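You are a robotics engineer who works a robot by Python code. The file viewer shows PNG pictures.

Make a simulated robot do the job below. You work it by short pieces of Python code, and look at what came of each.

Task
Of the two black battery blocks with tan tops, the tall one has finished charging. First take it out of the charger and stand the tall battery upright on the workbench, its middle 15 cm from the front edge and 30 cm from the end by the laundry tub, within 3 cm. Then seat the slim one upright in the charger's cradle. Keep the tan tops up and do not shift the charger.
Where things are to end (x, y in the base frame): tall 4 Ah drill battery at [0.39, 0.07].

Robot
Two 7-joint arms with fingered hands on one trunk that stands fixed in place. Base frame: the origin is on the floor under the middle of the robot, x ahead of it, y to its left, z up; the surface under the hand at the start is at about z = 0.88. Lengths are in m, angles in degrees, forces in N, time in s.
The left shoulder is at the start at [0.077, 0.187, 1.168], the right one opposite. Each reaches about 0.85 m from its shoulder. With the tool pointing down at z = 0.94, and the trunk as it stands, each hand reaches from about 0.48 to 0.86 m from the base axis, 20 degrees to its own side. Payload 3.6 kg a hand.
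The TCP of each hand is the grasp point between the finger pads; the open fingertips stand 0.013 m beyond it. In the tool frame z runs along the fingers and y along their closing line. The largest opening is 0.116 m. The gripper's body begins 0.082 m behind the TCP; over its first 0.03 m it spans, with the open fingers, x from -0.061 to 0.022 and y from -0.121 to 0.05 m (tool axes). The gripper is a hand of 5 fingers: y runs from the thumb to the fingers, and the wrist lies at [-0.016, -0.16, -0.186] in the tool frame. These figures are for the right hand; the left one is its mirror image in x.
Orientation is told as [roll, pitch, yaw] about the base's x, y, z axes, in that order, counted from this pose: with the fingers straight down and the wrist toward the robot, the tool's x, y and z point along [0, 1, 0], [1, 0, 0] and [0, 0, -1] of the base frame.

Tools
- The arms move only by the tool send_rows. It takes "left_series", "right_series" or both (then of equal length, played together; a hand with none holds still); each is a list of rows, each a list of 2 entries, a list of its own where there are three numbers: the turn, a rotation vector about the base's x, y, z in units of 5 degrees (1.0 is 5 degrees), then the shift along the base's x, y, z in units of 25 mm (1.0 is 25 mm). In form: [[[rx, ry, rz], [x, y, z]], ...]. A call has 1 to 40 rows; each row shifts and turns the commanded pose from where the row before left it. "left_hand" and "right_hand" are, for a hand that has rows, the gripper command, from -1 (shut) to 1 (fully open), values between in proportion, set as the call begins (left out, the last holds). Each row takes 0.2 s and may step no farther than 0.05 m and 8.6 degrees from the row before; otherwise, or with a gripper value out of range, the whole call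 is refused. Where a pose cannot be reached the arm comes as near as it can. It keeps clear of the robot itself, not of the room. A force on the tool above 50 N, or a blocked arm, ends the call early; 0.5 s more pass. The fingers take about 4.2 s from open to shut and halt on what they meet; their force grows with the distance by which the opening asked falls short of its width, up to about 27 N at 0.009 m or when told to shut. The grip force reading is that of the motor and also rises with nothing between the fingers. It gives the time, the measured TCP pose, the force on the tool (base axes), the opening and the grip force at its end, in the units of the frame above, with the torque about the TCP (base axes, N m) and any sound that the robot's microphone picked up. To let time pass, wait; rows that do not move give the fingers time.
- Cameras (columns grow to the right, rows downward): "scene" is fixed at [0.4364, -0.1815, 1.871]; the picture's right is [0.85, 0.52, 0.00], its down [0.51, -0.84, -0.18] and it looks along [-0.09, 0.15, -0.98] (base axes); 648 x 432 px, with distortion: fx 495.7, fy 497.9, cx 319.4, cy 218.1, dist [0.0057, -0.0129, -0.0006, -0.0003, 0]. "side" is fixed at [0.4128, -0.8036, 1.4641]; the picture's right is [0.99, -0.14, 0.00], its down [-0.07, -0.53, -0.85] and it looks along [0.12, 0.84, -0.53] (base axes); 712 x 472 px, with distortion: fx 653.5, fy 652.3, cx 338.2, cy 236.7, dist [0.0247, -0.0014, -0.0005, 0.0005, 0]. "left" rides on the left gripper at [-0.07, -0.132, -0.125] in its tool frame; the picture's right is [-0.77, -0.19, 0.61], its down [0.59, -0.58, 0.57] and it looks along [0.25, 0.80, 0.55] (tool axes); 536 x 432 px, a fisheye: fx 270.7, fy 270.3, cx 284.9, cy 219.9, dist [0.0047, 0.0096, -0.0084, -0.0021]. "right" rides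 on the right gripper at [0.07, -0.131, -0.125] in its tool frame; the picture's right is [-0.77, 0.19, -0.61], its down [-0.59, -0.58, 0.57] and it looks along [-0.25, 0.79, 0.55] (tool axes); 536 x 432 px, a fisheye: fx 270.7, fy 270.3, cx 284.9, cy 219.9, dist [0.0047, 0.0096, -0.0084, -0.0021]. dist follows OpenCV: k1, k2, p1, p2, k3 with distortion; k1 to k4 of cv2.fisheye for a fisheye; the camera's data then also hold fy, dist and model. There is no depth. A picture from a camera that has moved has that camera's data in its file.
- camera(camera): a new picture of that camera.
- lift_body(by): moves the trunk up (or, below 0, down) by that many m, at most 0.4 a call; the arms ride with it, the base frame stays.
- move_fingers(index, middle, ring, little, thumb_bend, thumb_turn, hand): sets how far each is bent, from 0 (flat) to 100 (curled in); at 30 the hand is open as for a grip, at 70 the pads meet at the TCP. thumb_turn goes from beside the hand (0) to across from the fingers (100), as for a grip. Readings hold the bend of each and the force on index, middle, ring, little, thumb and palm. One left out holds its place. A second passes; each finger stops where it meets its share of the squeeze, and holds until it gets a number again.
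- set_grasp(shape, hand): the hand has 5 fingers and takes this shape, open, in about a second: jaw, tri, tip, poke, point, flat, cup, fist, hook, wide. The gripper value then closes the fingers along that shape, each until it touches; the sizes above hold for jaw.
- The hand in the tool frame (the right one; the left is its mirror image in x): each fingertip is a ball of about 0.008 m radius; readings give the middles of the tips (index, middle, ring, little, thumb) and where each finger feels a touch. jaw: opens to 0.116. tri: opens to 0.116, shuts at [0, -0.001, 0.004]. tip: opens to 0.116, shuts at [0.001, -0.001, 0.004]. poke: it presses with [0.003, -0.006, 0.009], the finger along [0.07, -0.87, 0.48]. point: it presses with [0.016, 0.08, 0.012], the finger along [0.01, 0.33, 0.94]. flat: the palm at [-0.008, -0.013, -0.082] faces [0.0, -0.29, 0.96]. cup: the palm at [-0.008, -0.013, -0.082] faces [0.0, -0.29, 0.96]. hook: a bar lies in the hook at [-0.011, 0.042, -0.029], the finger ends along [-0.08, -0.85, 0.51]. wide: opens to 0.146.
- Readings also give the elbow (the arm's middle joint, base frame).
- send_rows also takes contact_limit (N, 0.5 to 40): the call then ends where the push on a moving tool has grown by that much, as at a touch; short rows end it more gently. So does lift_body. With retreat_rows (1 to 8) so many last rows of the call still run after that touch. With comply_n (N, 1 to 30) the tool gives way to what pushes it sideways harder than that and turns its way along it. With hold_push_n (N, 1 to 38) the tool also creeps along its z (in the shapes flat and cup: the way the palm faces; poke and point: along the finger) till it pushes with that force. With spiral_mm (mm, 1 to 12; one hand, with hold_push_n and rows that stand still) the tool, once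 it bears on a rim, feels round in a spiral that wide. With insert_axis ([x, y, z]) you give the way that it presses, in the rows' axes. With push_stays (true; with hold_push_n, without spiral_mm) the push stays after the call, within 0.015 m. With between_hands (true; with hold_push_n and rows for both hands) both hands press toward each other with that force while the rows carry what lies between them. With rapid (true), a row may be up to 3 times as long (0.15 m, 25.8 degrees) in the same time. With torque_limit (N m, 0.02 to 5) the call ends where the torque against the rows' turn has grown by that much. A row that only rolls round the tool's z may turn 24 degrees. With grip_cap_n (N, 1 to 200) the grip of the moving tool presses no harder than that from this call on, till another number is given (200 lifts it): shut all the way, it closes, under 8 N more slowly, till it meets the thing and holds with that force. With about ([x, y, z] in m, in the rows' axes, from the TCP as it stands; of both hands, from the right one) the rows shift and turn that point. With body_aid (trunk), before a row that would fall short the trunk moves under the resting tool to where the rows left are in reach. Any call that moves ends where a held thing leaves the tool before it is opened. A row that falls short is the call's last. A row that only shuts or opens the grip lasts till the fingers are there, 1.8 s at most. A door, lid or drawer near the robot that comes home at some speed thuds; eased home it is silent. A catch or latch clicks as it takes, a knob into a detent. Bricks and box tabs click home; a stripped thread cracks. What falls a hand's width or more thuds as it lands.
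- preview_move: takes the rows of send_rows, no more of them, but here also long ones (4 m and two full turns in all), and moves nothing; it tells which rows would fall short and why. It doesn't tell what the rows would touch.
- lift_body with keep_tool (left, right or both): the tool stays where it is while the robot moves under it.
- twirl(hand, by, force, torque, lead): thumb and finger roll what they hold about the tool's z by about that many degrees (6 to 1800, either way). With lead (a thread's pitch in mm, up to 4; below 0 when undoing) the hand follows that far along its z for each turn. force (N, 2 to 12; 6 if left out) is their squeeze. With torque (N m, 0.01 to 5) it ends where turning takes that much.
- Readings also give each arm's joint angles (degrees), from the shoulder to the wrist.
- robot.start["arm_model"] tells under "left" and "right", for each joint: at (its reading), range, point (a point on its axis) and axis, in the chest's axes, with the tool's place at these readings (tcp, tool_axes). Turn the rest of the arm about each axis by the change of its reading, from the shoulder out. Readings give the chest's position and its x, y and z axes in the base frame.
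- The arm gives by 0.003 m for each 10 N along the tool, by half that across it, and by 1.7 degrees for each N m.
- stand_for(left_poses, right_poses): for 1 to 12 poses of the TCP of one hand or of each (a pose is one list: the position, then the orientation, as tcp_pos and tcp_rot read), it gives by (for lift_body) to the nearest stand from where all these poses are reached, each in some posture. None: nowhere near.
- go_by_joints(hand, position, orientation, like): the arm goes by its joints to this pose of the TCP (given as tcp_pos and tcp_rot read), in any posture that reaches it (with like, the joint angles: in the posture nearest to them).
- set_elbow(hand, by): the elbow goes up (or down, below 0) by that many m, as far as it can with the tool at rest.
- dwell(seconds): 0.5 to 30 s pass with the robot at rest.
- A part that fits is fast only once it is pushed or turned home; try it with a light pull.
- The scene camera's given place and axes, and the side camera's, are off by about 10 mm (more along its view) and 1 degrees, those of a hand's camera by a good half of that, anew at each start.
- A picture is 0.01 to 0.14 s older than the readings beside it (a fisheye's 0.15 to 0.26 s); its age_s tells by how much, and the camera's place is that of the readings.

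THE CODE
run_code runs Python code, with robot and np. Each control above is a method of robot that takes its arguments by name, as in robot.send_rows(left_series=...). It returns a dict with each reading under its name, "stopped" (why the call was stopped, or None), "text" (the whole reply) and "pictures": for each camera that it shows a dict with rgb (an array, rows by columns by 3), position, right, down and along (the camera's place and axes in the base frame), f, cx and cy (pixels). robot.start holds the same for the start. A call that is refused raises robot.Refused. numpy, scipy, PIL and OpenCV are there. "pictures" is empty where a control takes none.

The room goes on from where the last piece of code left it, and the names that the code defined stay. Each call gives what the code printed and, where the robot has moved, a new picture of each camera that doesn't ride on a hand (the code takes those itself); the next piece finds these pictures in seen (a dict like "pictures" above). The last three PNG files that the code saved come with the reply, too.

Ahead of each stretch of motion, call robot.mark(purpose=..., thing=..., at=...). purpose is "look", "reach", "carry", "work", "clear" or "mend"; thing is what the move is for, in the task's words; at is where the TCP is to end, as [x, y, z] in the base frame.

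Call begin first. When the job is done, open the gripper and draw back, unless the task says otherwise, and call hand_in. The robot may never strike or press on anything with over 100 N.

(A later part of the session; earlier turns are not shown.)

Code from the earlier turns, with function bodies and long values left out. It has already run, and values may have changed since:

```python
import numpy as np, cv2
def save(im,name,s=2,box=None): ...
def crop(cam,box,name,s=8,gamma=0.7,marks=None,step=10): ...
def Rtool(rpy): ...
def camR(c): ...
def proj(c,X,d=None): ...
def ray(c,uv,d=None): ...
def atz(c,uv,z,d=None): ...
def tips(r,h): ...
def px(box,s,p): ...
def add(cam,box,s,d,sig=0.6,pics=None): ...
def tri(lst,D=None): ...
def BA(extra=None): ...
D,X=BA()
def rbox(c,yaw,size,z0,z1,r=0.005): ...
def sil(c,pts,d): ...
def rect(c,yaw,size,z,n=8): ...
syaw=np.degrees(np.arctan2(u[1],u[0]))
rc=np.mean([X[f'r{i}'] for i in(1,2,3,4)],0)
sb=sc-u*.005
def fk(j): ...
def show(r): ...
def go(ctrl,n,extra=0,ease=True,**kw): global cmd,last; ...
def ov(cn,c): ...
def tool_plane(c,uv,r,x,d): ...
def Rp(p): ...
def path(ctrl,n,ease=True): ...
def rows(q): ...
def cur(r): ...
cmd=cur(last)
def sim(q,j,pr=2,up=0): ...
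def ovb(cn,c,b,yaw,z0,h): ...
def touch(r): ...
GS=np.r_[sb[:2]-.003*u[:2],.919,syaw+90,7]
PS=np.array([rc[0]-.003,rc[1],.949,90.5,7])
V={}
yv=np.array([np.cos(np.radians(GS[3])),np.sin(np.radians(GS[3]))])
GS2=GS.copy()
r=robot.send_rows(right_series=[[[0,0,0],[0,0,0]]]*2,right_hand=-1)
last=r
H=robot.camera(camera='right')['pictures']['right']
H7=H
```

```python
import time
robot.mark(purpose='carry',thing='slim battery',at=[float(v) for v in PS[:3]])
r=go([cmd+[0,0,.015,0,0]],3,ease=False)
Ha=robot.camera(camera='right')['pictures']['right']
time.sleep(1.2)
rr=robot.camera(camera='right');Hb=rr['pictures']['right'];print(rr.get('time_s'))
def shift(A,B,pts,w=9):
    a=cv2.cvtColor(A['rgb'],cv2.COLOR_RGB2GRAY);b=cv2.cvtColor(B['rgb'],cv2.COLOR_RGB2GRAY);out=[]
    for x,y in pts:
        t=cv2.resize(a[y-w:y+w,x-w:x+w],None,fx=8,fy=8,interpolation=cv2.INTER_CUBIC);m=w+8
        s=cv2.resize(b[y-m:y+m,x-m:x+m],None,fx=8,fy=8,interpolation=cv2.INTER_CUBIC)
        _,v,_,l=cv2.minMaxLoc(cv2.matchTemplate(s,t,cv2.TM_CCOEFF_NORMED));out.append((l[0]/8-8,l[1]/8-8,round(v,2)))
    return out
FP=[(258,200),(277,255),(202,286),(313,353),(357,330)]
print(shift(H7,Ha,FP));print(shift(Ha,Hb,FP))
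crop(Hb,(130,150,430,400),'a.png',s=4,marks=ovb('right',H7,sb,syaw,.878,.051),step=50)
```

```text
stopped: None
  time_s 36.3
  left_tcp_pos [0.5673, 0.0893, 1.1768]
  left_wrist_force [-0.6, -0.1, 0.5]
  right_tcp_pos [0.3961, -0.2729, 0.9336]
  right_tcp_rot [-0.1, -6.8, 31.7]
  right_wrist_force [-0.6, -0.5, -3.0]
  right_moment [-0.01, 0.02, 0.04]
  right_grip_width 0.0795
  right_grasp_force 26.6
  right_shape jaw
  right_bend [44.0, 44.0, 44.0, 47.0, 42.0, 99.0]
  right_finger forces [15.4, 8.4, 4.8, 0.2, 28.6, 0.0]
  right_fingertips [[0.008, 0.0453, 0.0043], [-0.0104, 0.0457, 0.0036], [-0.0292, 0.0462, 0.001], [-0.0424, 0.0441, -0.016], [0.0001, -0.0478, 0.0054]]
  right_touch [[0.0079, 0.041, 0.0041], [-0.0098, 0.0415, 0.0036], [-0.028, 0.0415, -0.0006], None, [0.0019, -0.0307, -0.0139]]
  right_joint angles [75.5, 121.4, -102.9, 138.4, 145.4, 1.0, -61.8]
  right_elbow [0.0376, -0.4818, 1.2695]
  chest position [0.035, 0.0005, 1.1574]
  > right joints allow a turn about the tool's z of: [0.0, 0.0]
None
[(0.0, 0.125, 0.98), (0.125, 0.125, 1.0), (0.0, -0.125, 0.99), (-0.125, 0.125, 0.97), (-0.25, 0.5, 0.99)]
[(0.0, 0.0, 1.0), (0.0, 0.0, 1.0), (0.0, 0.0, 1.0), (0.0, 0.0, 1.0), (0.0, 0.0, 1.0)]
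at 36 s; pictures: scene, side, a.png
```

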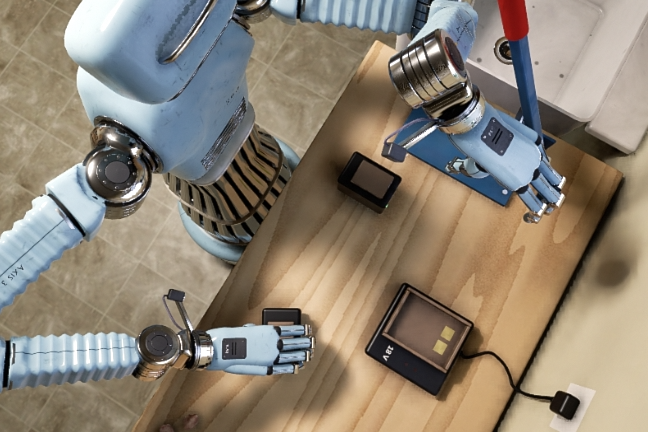

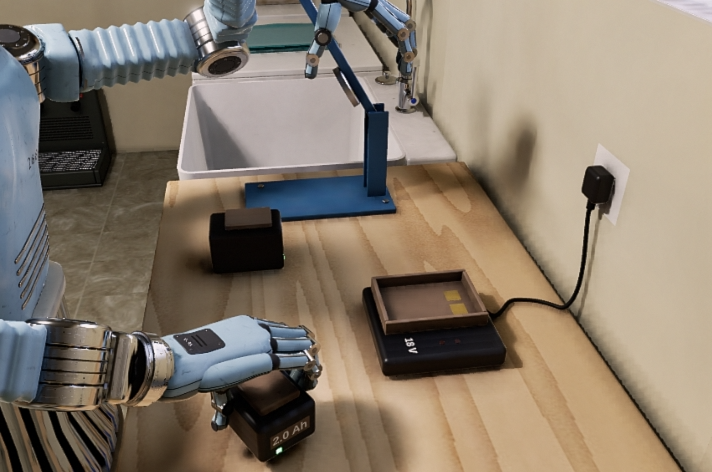

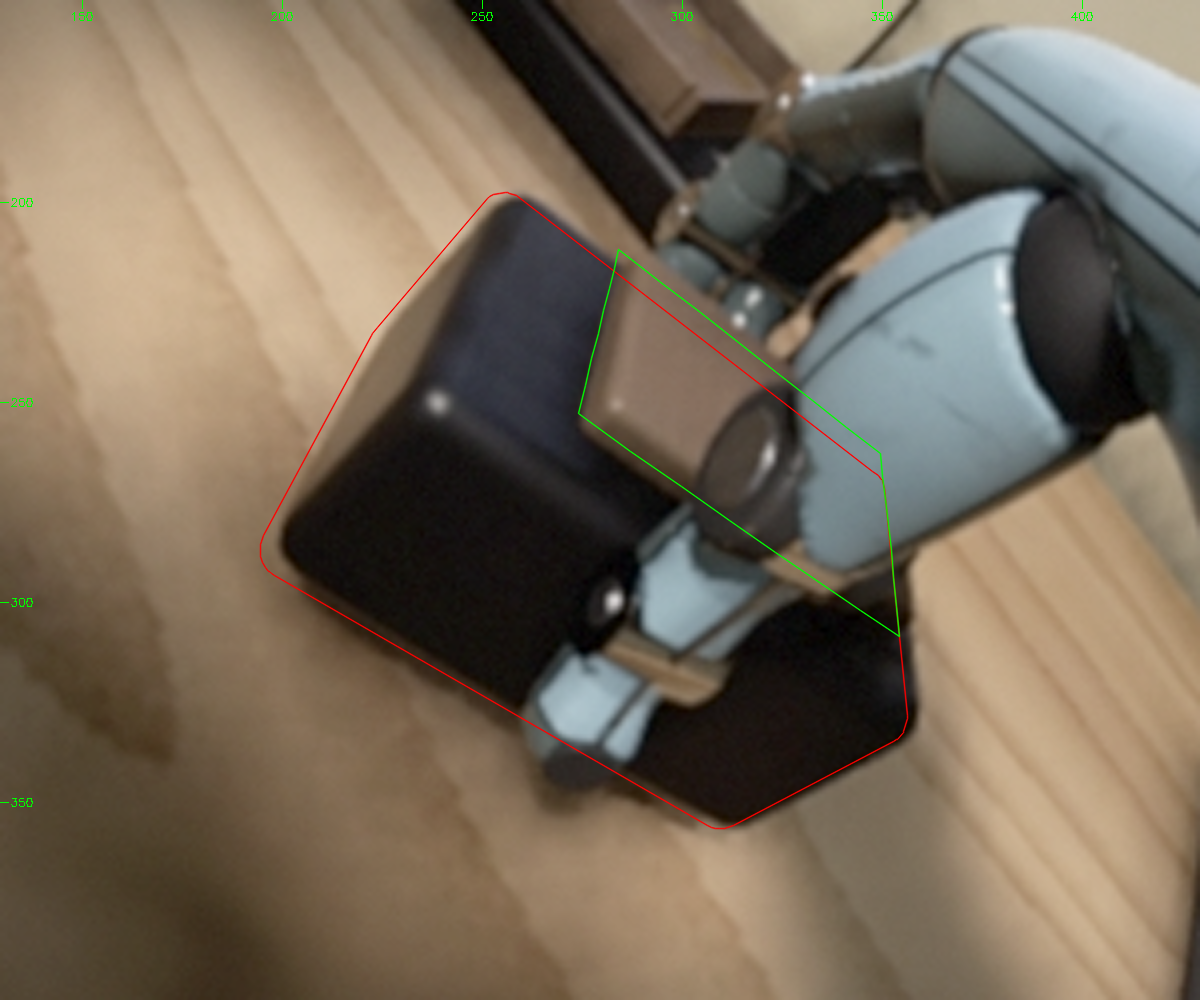

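```python
PS=np.array([rc[0]-.0045,rc[1]-.003,.949,90.5,7])
c=[np.r_[cmd[:2],.993,cmd[3:]],PS+[0,0,.042,0,0],PS+[0,0,.030,0,0]]
q=path([cmd]+c,20,'soft');print(q[::2]);print(robot.preview_move(right_series=rows(q))['text'])
r=go(c,20,ease='soft')
H=robot.camera(camera='right')['pictures']['right'];H8=H;g4=r
print(shift(H7,H,FP))
crop(H,(100,150,430,432),'a.png',s=5,marks=[(proj(H,rect(rc,.5,(.136,.101),rc[2]),D['right']),(0,255,255))],step=50)
```

```text
[[ 0.3971 -0.273   0.933  31.4974  7.    ]
 [ 0.3982 -0.2723  0.9442 31.7847  7.    ]
 [ 0.4109 -0.2639  0.9673 35.0452  7.    ]
 [ 0.4392 -0.2451  0.9834 42.3587  7.    ]
 [ 0.4716 -0.2237  0.9901 50.7333  7.    ]
 [ 0.5043 -0.202   0.992  59.1793  7.    ]
 [ 0.5371 -0.1804  0.9916 67.6321  7.    ]
 [ 0.5698 -0.1587  0.9904 76.0829  7.    ]
 [ 0.6    -0.1387  0.9879 83.8786  7.    ]
 [ 0.6195 -0.1258  0.984  88.9142  7.    ]
 [ 0.6256 -0.1217  0.979  90.5     7.    ]]
every row is in reach
right fingertips at the last pose, as now bent (base frame): [[0.616, -0.076, 0.98], [0.634, -0.075, 0.98], [0.652, -0.076, 0.985], [0.667, -0.08, 1.001], [0.625, -0.169, 0.968]]
stopped: None
  time_s 40.8
  left_tcp_pos [0.5675, 0.0894, 1.1766]
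  left_wrist_force [0.5, 0.5, 0.4]
  right_tcp_pos [0.6248, -0.1229, 0.9789]
  right_tcp_rot [-0.1, -7.0, 90.0]
  right_wrist_force [0.2, -0.1, -4.2]
  right_moment [-0.02, 0.02, 0.01]
  right_grip_width 0.0795
  right_grasp_force 27.2
  right_shape jaw
  right_bend [44.0, 44.0, 44.0, 47.0, 42.0, 99.0]
  right_finger forces [15.3, 8.4, 4.8, 0.1, 28.3, 0.0]
  right_fingertips [[0.008, 0.0453, 0.0043], [-0.0104, 0.0457, 0.0036], [-0.0292, 0.0462, 0.001], [-0.0424, 0.0441, -0.016], [0.0001, -0.0478, 0.0054]]
  right_touch [[0.0089, 0.0412, 0.0042], [-0.0103, 0.0412, 0.0037], [-0.0289, 0.0411, -0.0011], None, [0.0022, -0.0318, -0.0128]]
  right_joint angles [81.0, 49.1, -64.7, 44.7, 140.1, -79.9, -84.1]
  right_elbow [0.3495, -0.3328, 1.153]
  chest position [0.0341, -0.0002, 1.1589]
  > right joints allow a turn about the tool's z of: [40.0, 0.0]
[(0.125, 0.0, 0.97), (-0.5, -2.0, 0.95), (6.0, 1.0, 0.67), (8.0, 8.0, 0.76), (-0.625, 0.0, 0.97)]
at 41 s; pictures: scene, side, a.png
```

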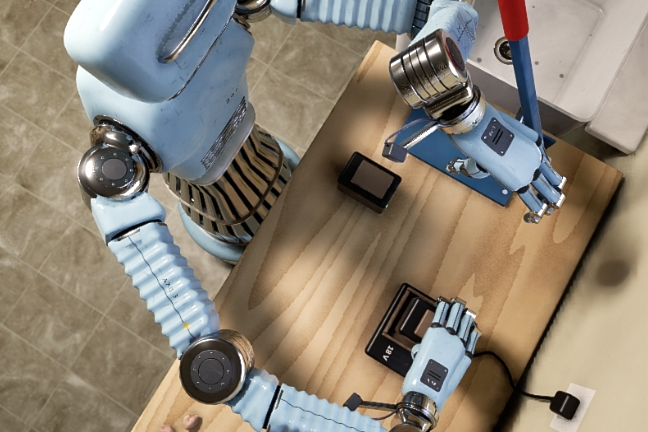

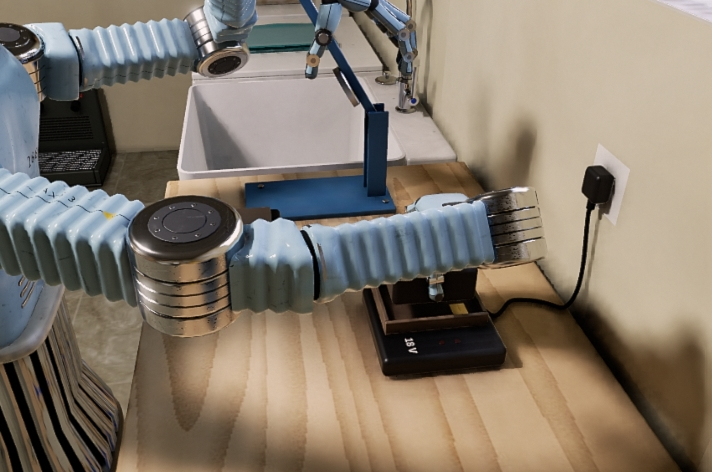

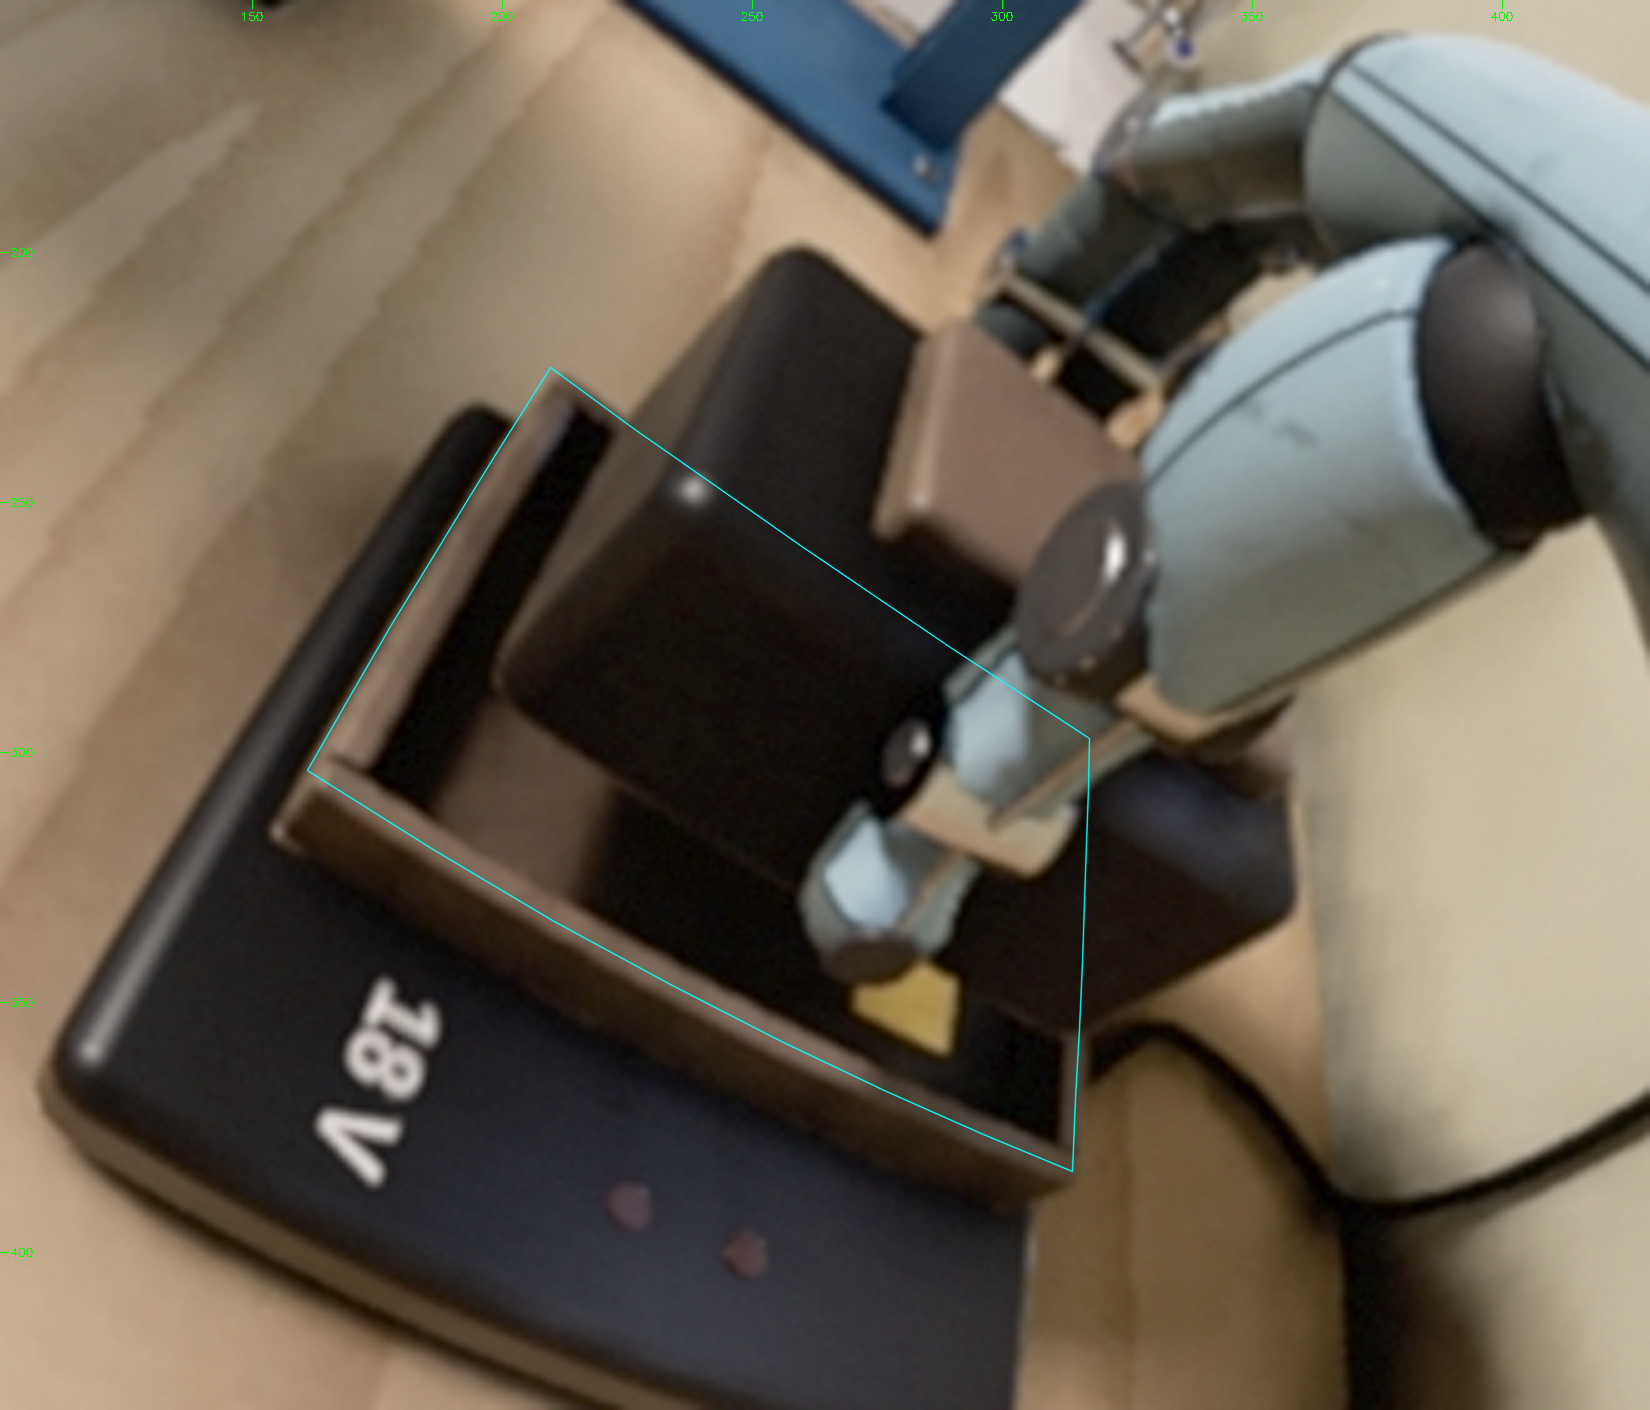

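```python
r=go([PS+[.0005,.001,-.005,0,0]],9,ease=False,contact_limit=5)
H=robot.camera(camera='right')['pictures']['right']
print(tips(r,'right'))
crop(H,(100,150,430,432),'a.png',s=4,marks=ovb('right',H,rc,.5,.908,.051),step=50)
```

```text
stopped: stopped in row 9 (right hand): the force on the tool changed by as much as was asked; the commanded pose now lies on the row's line, as far along as the tool got
  time_s 43.2
  left_tcp_pos [0.5674, 0.0895, 1.1765]
  left_wrist_force [0.7, 0.4, 0.2]
  right_tcp_pos [0.6276, -0.1217, 0.9513]
  right_tcp_rot [-0.2, -7.4, 90.3]
  right_wrist_force [-1.1, -0.7, -1.9]
  right_moment [0.05, -0.01, -0.01]
  right_grip_width 0.0872
  right_grasp_force 27.4
  right_shape jaw
  right_bend [44.0, 44.0, 44.0, 47.0, 41.0, 99.0]
  right_finger forces [14.9, 7.6, 4.4, 0.0, 27.4, 0.1]
  right_fingertips [[0.0091, 0.0448, 0.005], [-0.0116, 0.0452, 0.0061], [-0.0292, 0.0462, 0.001], [-0.0424, 0.0441, -0.016], [0.0003, -0.0478, 0.0061]]
  right_touch [[0.0085, 0.041, 0.0047], [-0.0103, 0.0404, 0.0053], [-0.0282, 0.0408, -0.0009], None, [0.0029, -0.0326, -0.0142]]
  right_joint angles [78.7, 46.6, -63.5, 41.3, 139.1, -80.3, -87.4]
  right_elbow [0.355, -0.3255, 1.1327]
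  chest position [0.034, -0.0001, 1.1588]
  > right joints allow a turn about the tool's z of: [40.0, 0.0]
  > stopped in row 9 (right hand): the force on the tool changed by as much as was asked; the commanded pose now lies on the row's line, as far along as the tool got
[[ 0.6183 -0.0767  0.9521]
 [ 0.639  -0.076   0.9511]
 [ 0.6566 -0.0756  0.9564]
 [ 0.6697 -0.0798  0.973 ]
 [ 0.6276 -0.1683  0.9391]]
at 43 s; pictures: scene, side, a.png
```

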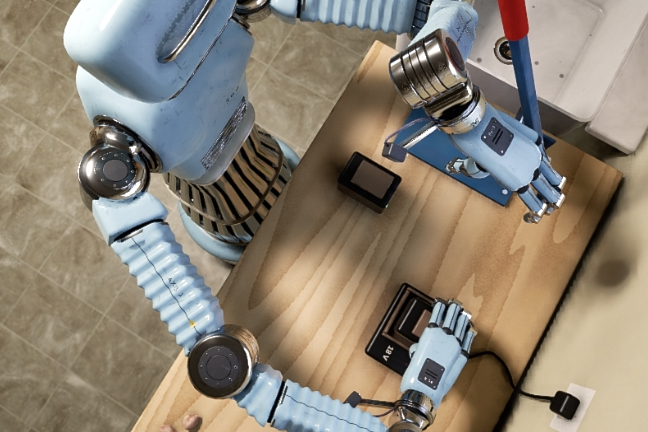

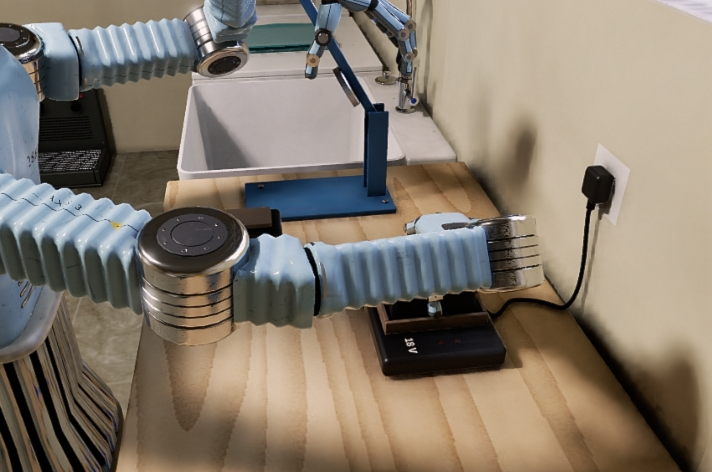

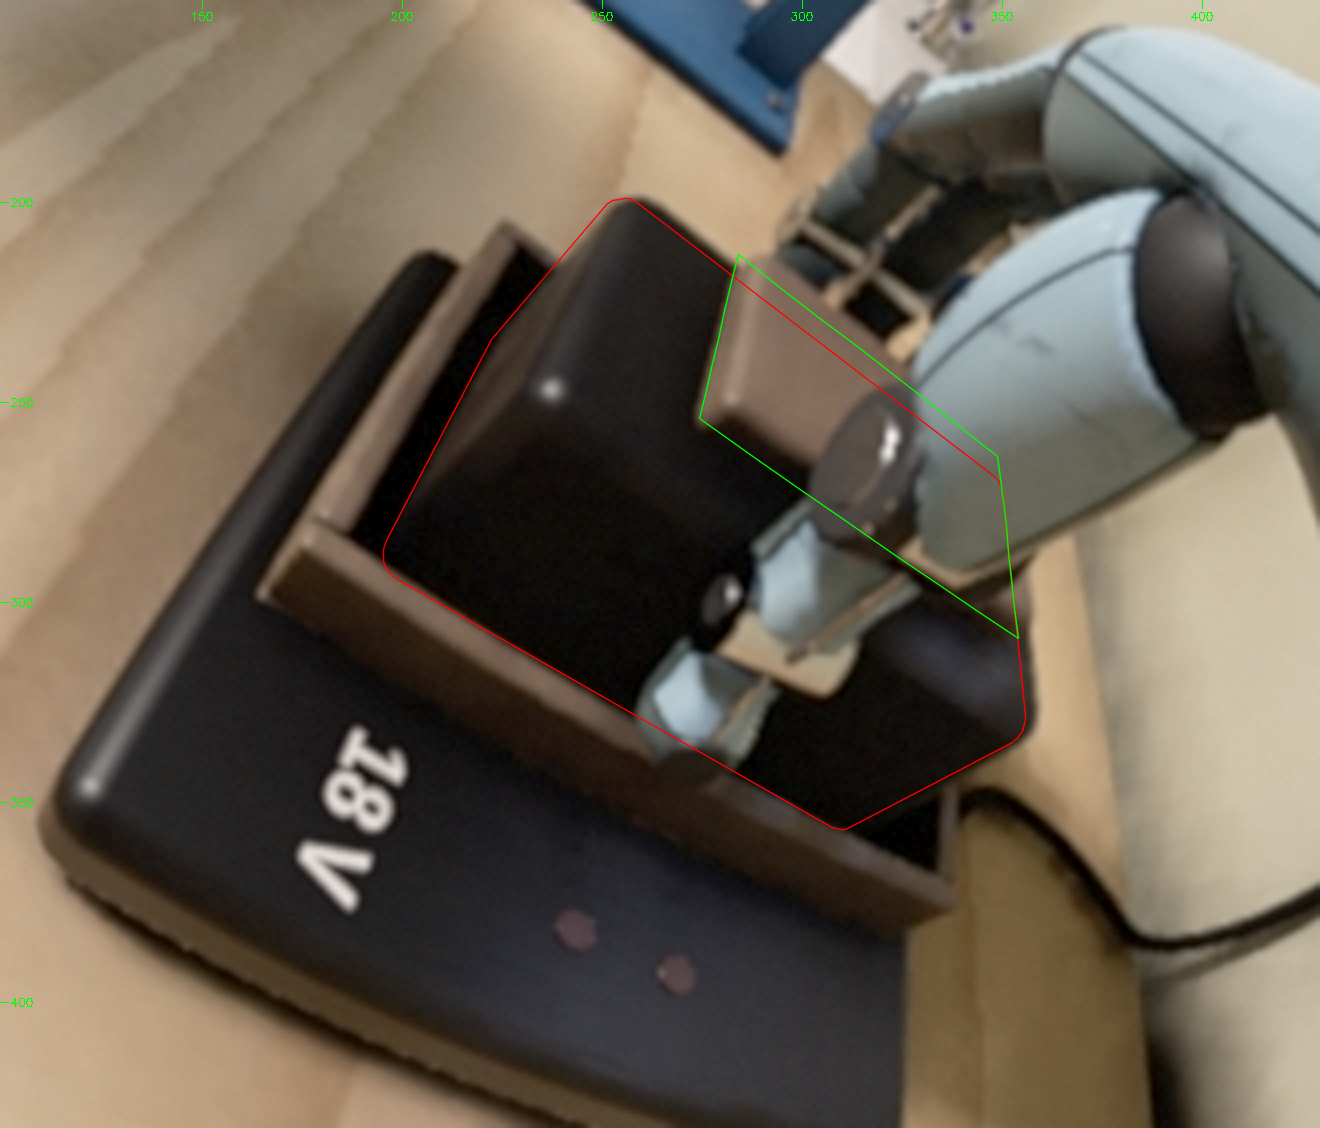

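```python
END=np.array([.52,-.27,1.10,60,0])
robot.mark(purpose='clear',thing='slim battery',at=[float(v) for v in END[:3]])
r=robot.send_rows(right_series=[[[0,0,0],[0,0,0]]],right_hand=1);last=r
print(r['right_grip_width'],r['right_finger forces'],r['right_tcp_pos'],r['stopped'],r['text'][-200:])
assert r['right_grip_width']>.105
r=go([cmd+[0,0,.04,0,0],cmd+[0,0,.10,0,0],END],12,ease='soft')
Cs=robot.camera(camera='scene')['pictures']['scene'];Cd=robot.camera(camera='side')['pictures']['side']
crop(Cs,(320,135,490,405),'a.png',s=5,marks=ovb('scene',Cs,rc,.5,.908,.052)+ovb('scene',Cs,[.39,.07],0,.878,.074)+ov('scene',Cs)[2:3])
crop(Cd,(195,195,515,385),'b.png',s=5,marks=ovb('side',Cd,rc,.5,.908,.052)+ovb('side',Cd,[.39,.07],0,.878,.074)+ov('side',Cd)[2:3])
```

```text
0.1152 [0.0, 0.1, 0.1, 0.1, 0.0, 0.1] [0.6255, -0.1216, 0.951] None ol's z of: [40.0, 0.0]
trunk travel left (down, up): [-0.352, 0.41]
chest position: [0.0338, -0.0001, 1.1589]
chest axes: [[0.9935, 0.0001, -0.1142], [-0.0001, 1.0, 0.0001], [0.1142, -0.0001, 0.9935]]
stopped: None
  time_s 47.6
  left_tcp_pos [0.5672, 0.0895, 1.1767]
  left_wrist_force [0.0, 0.0, -0.2]
  right_tcp_pos [0.519, -0.2687, 1.1]
  right_tcp_rot [-0.1, 0.2, 60.1]
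  right_wrist_force [-0.5, -0.1, 0.0]
  right_moment [-0.01, -0.01, 0.0]
  right_grip_width 0.1151
  right_grasp_force 0.2
  right_shape jaw
  right_bend [30.0, 30.0, 30.0, 32.0, 22.0, 98.0]
  right_finger forces [0.0, 0.0, 0.0, 0.0, 0.1, 0.0]
  right_fingertips [[0.0083, 0.066, 0.0049], [-0.0087, 0.0661, 0.0039], [-0.028, 0.0673, -0.0017], [-0.0429, 0.0644, -0.0178], [0.0008, -0.0655, 0.0039]]
  right_joint angles [79.3, 95.8, -61.9, 92.9, 138.1, -62.3, -49.1]
  right_elbow [0.1745, -0.476, 1.2464]
  chest position [0.0337, -0.0002, 1.1591]
  > right joints allow a turn about the tool's z of: [190.0, -50.0]
at 48 s; pictures: scene, side, a.png, b.png
```

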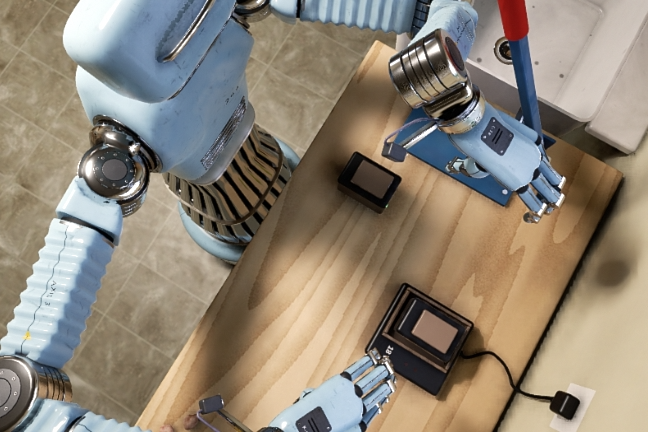

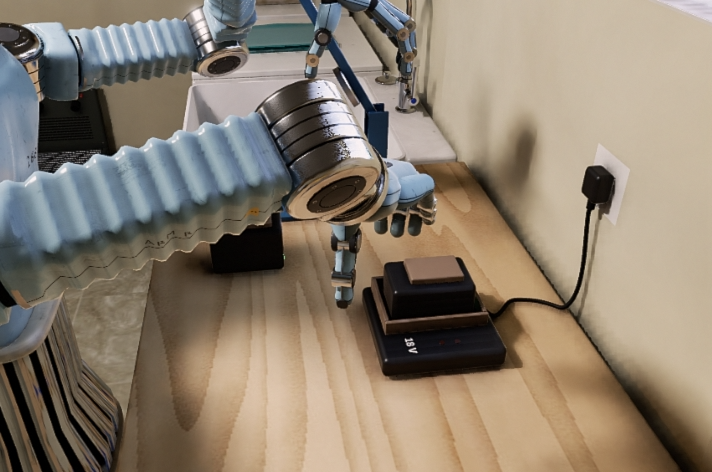

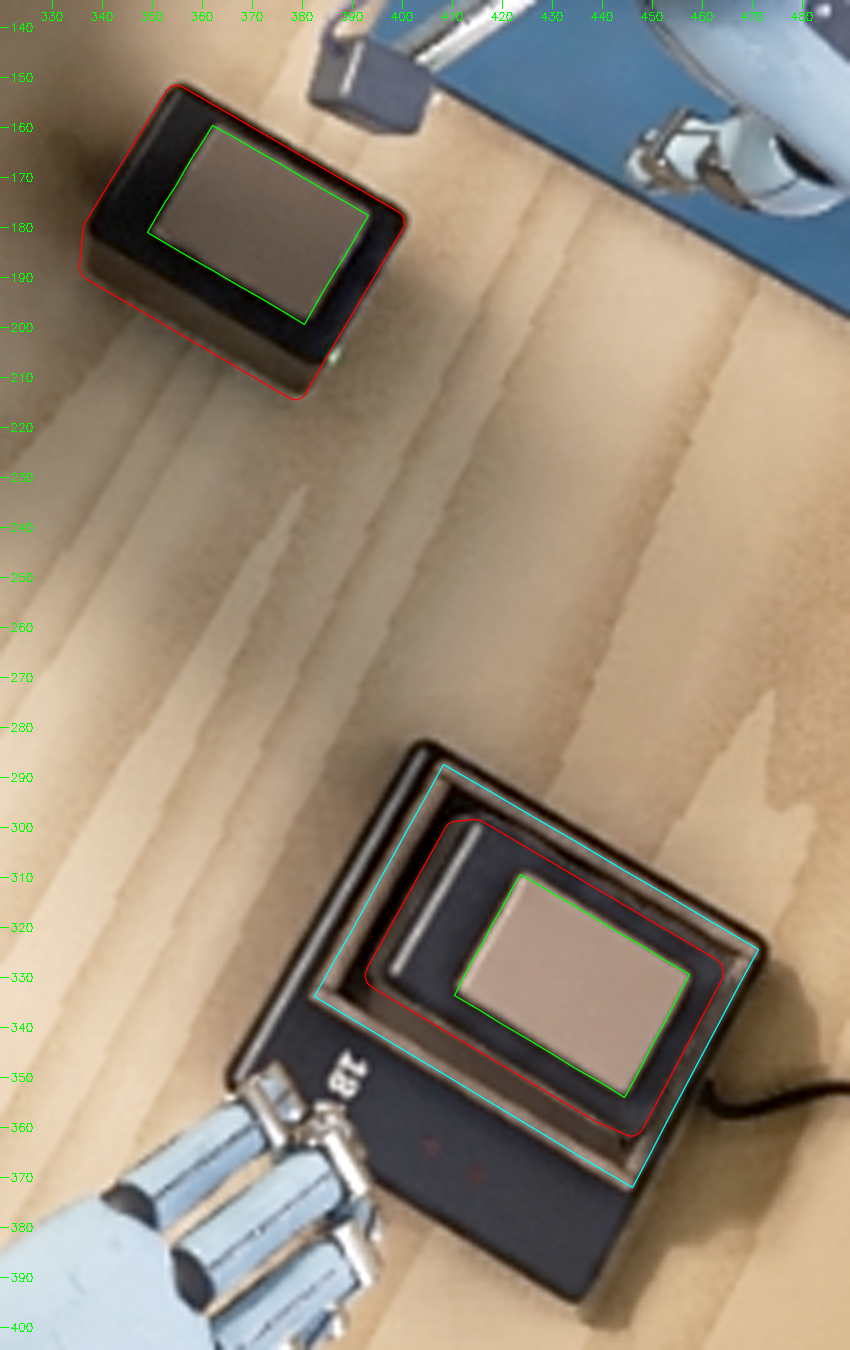

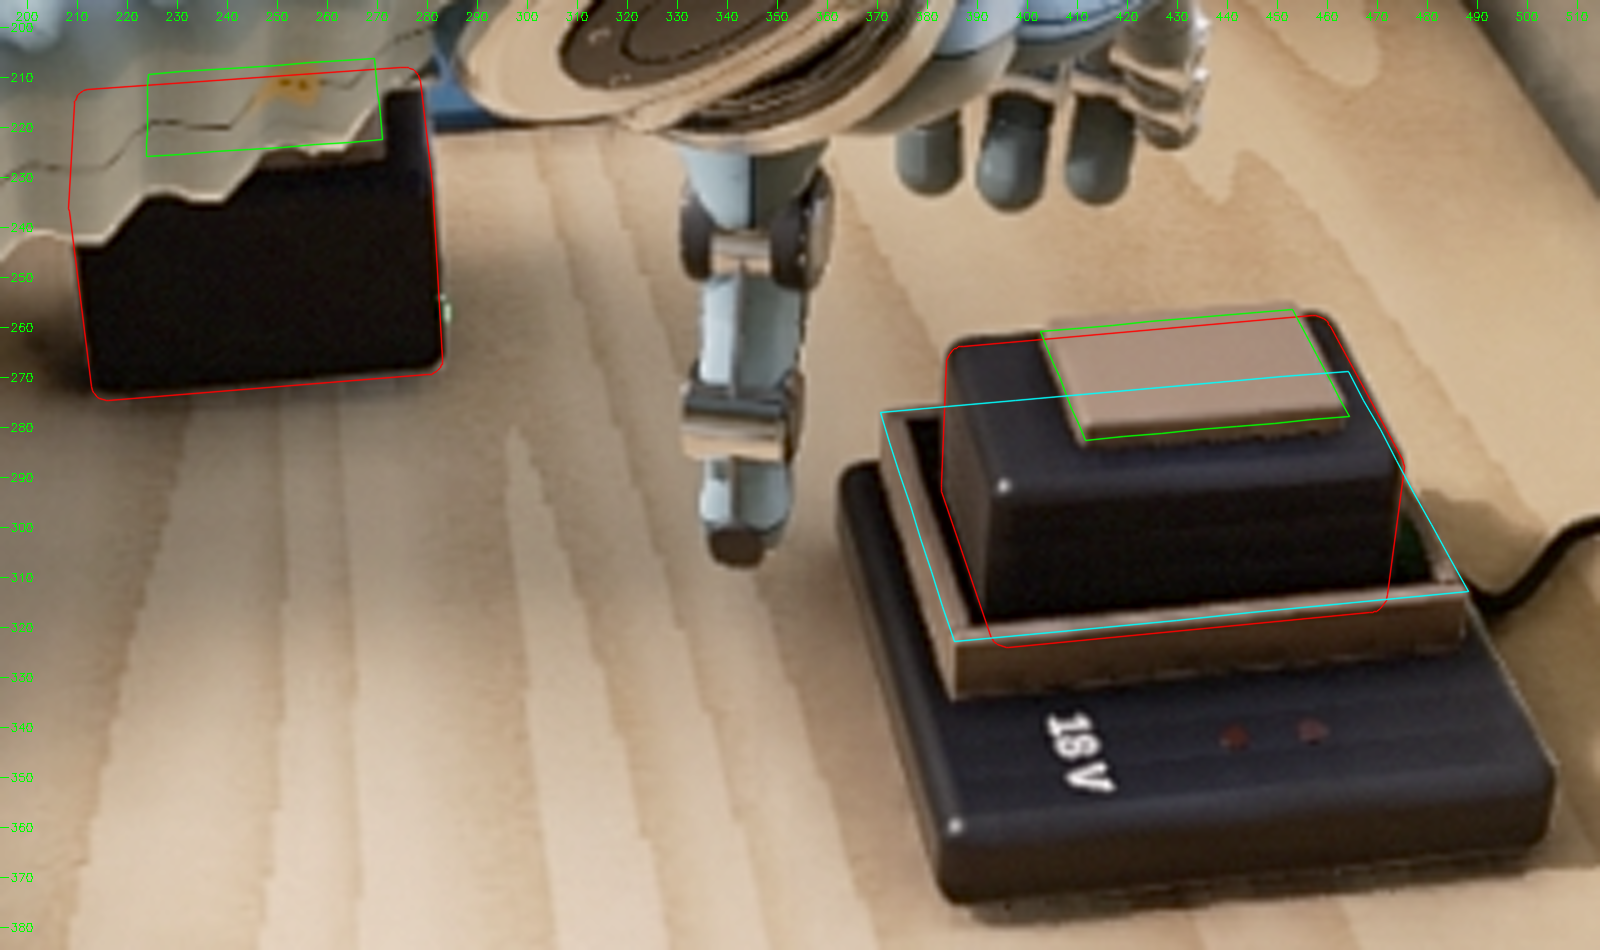

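Request:
hand_in()

```text
Handed in.
```

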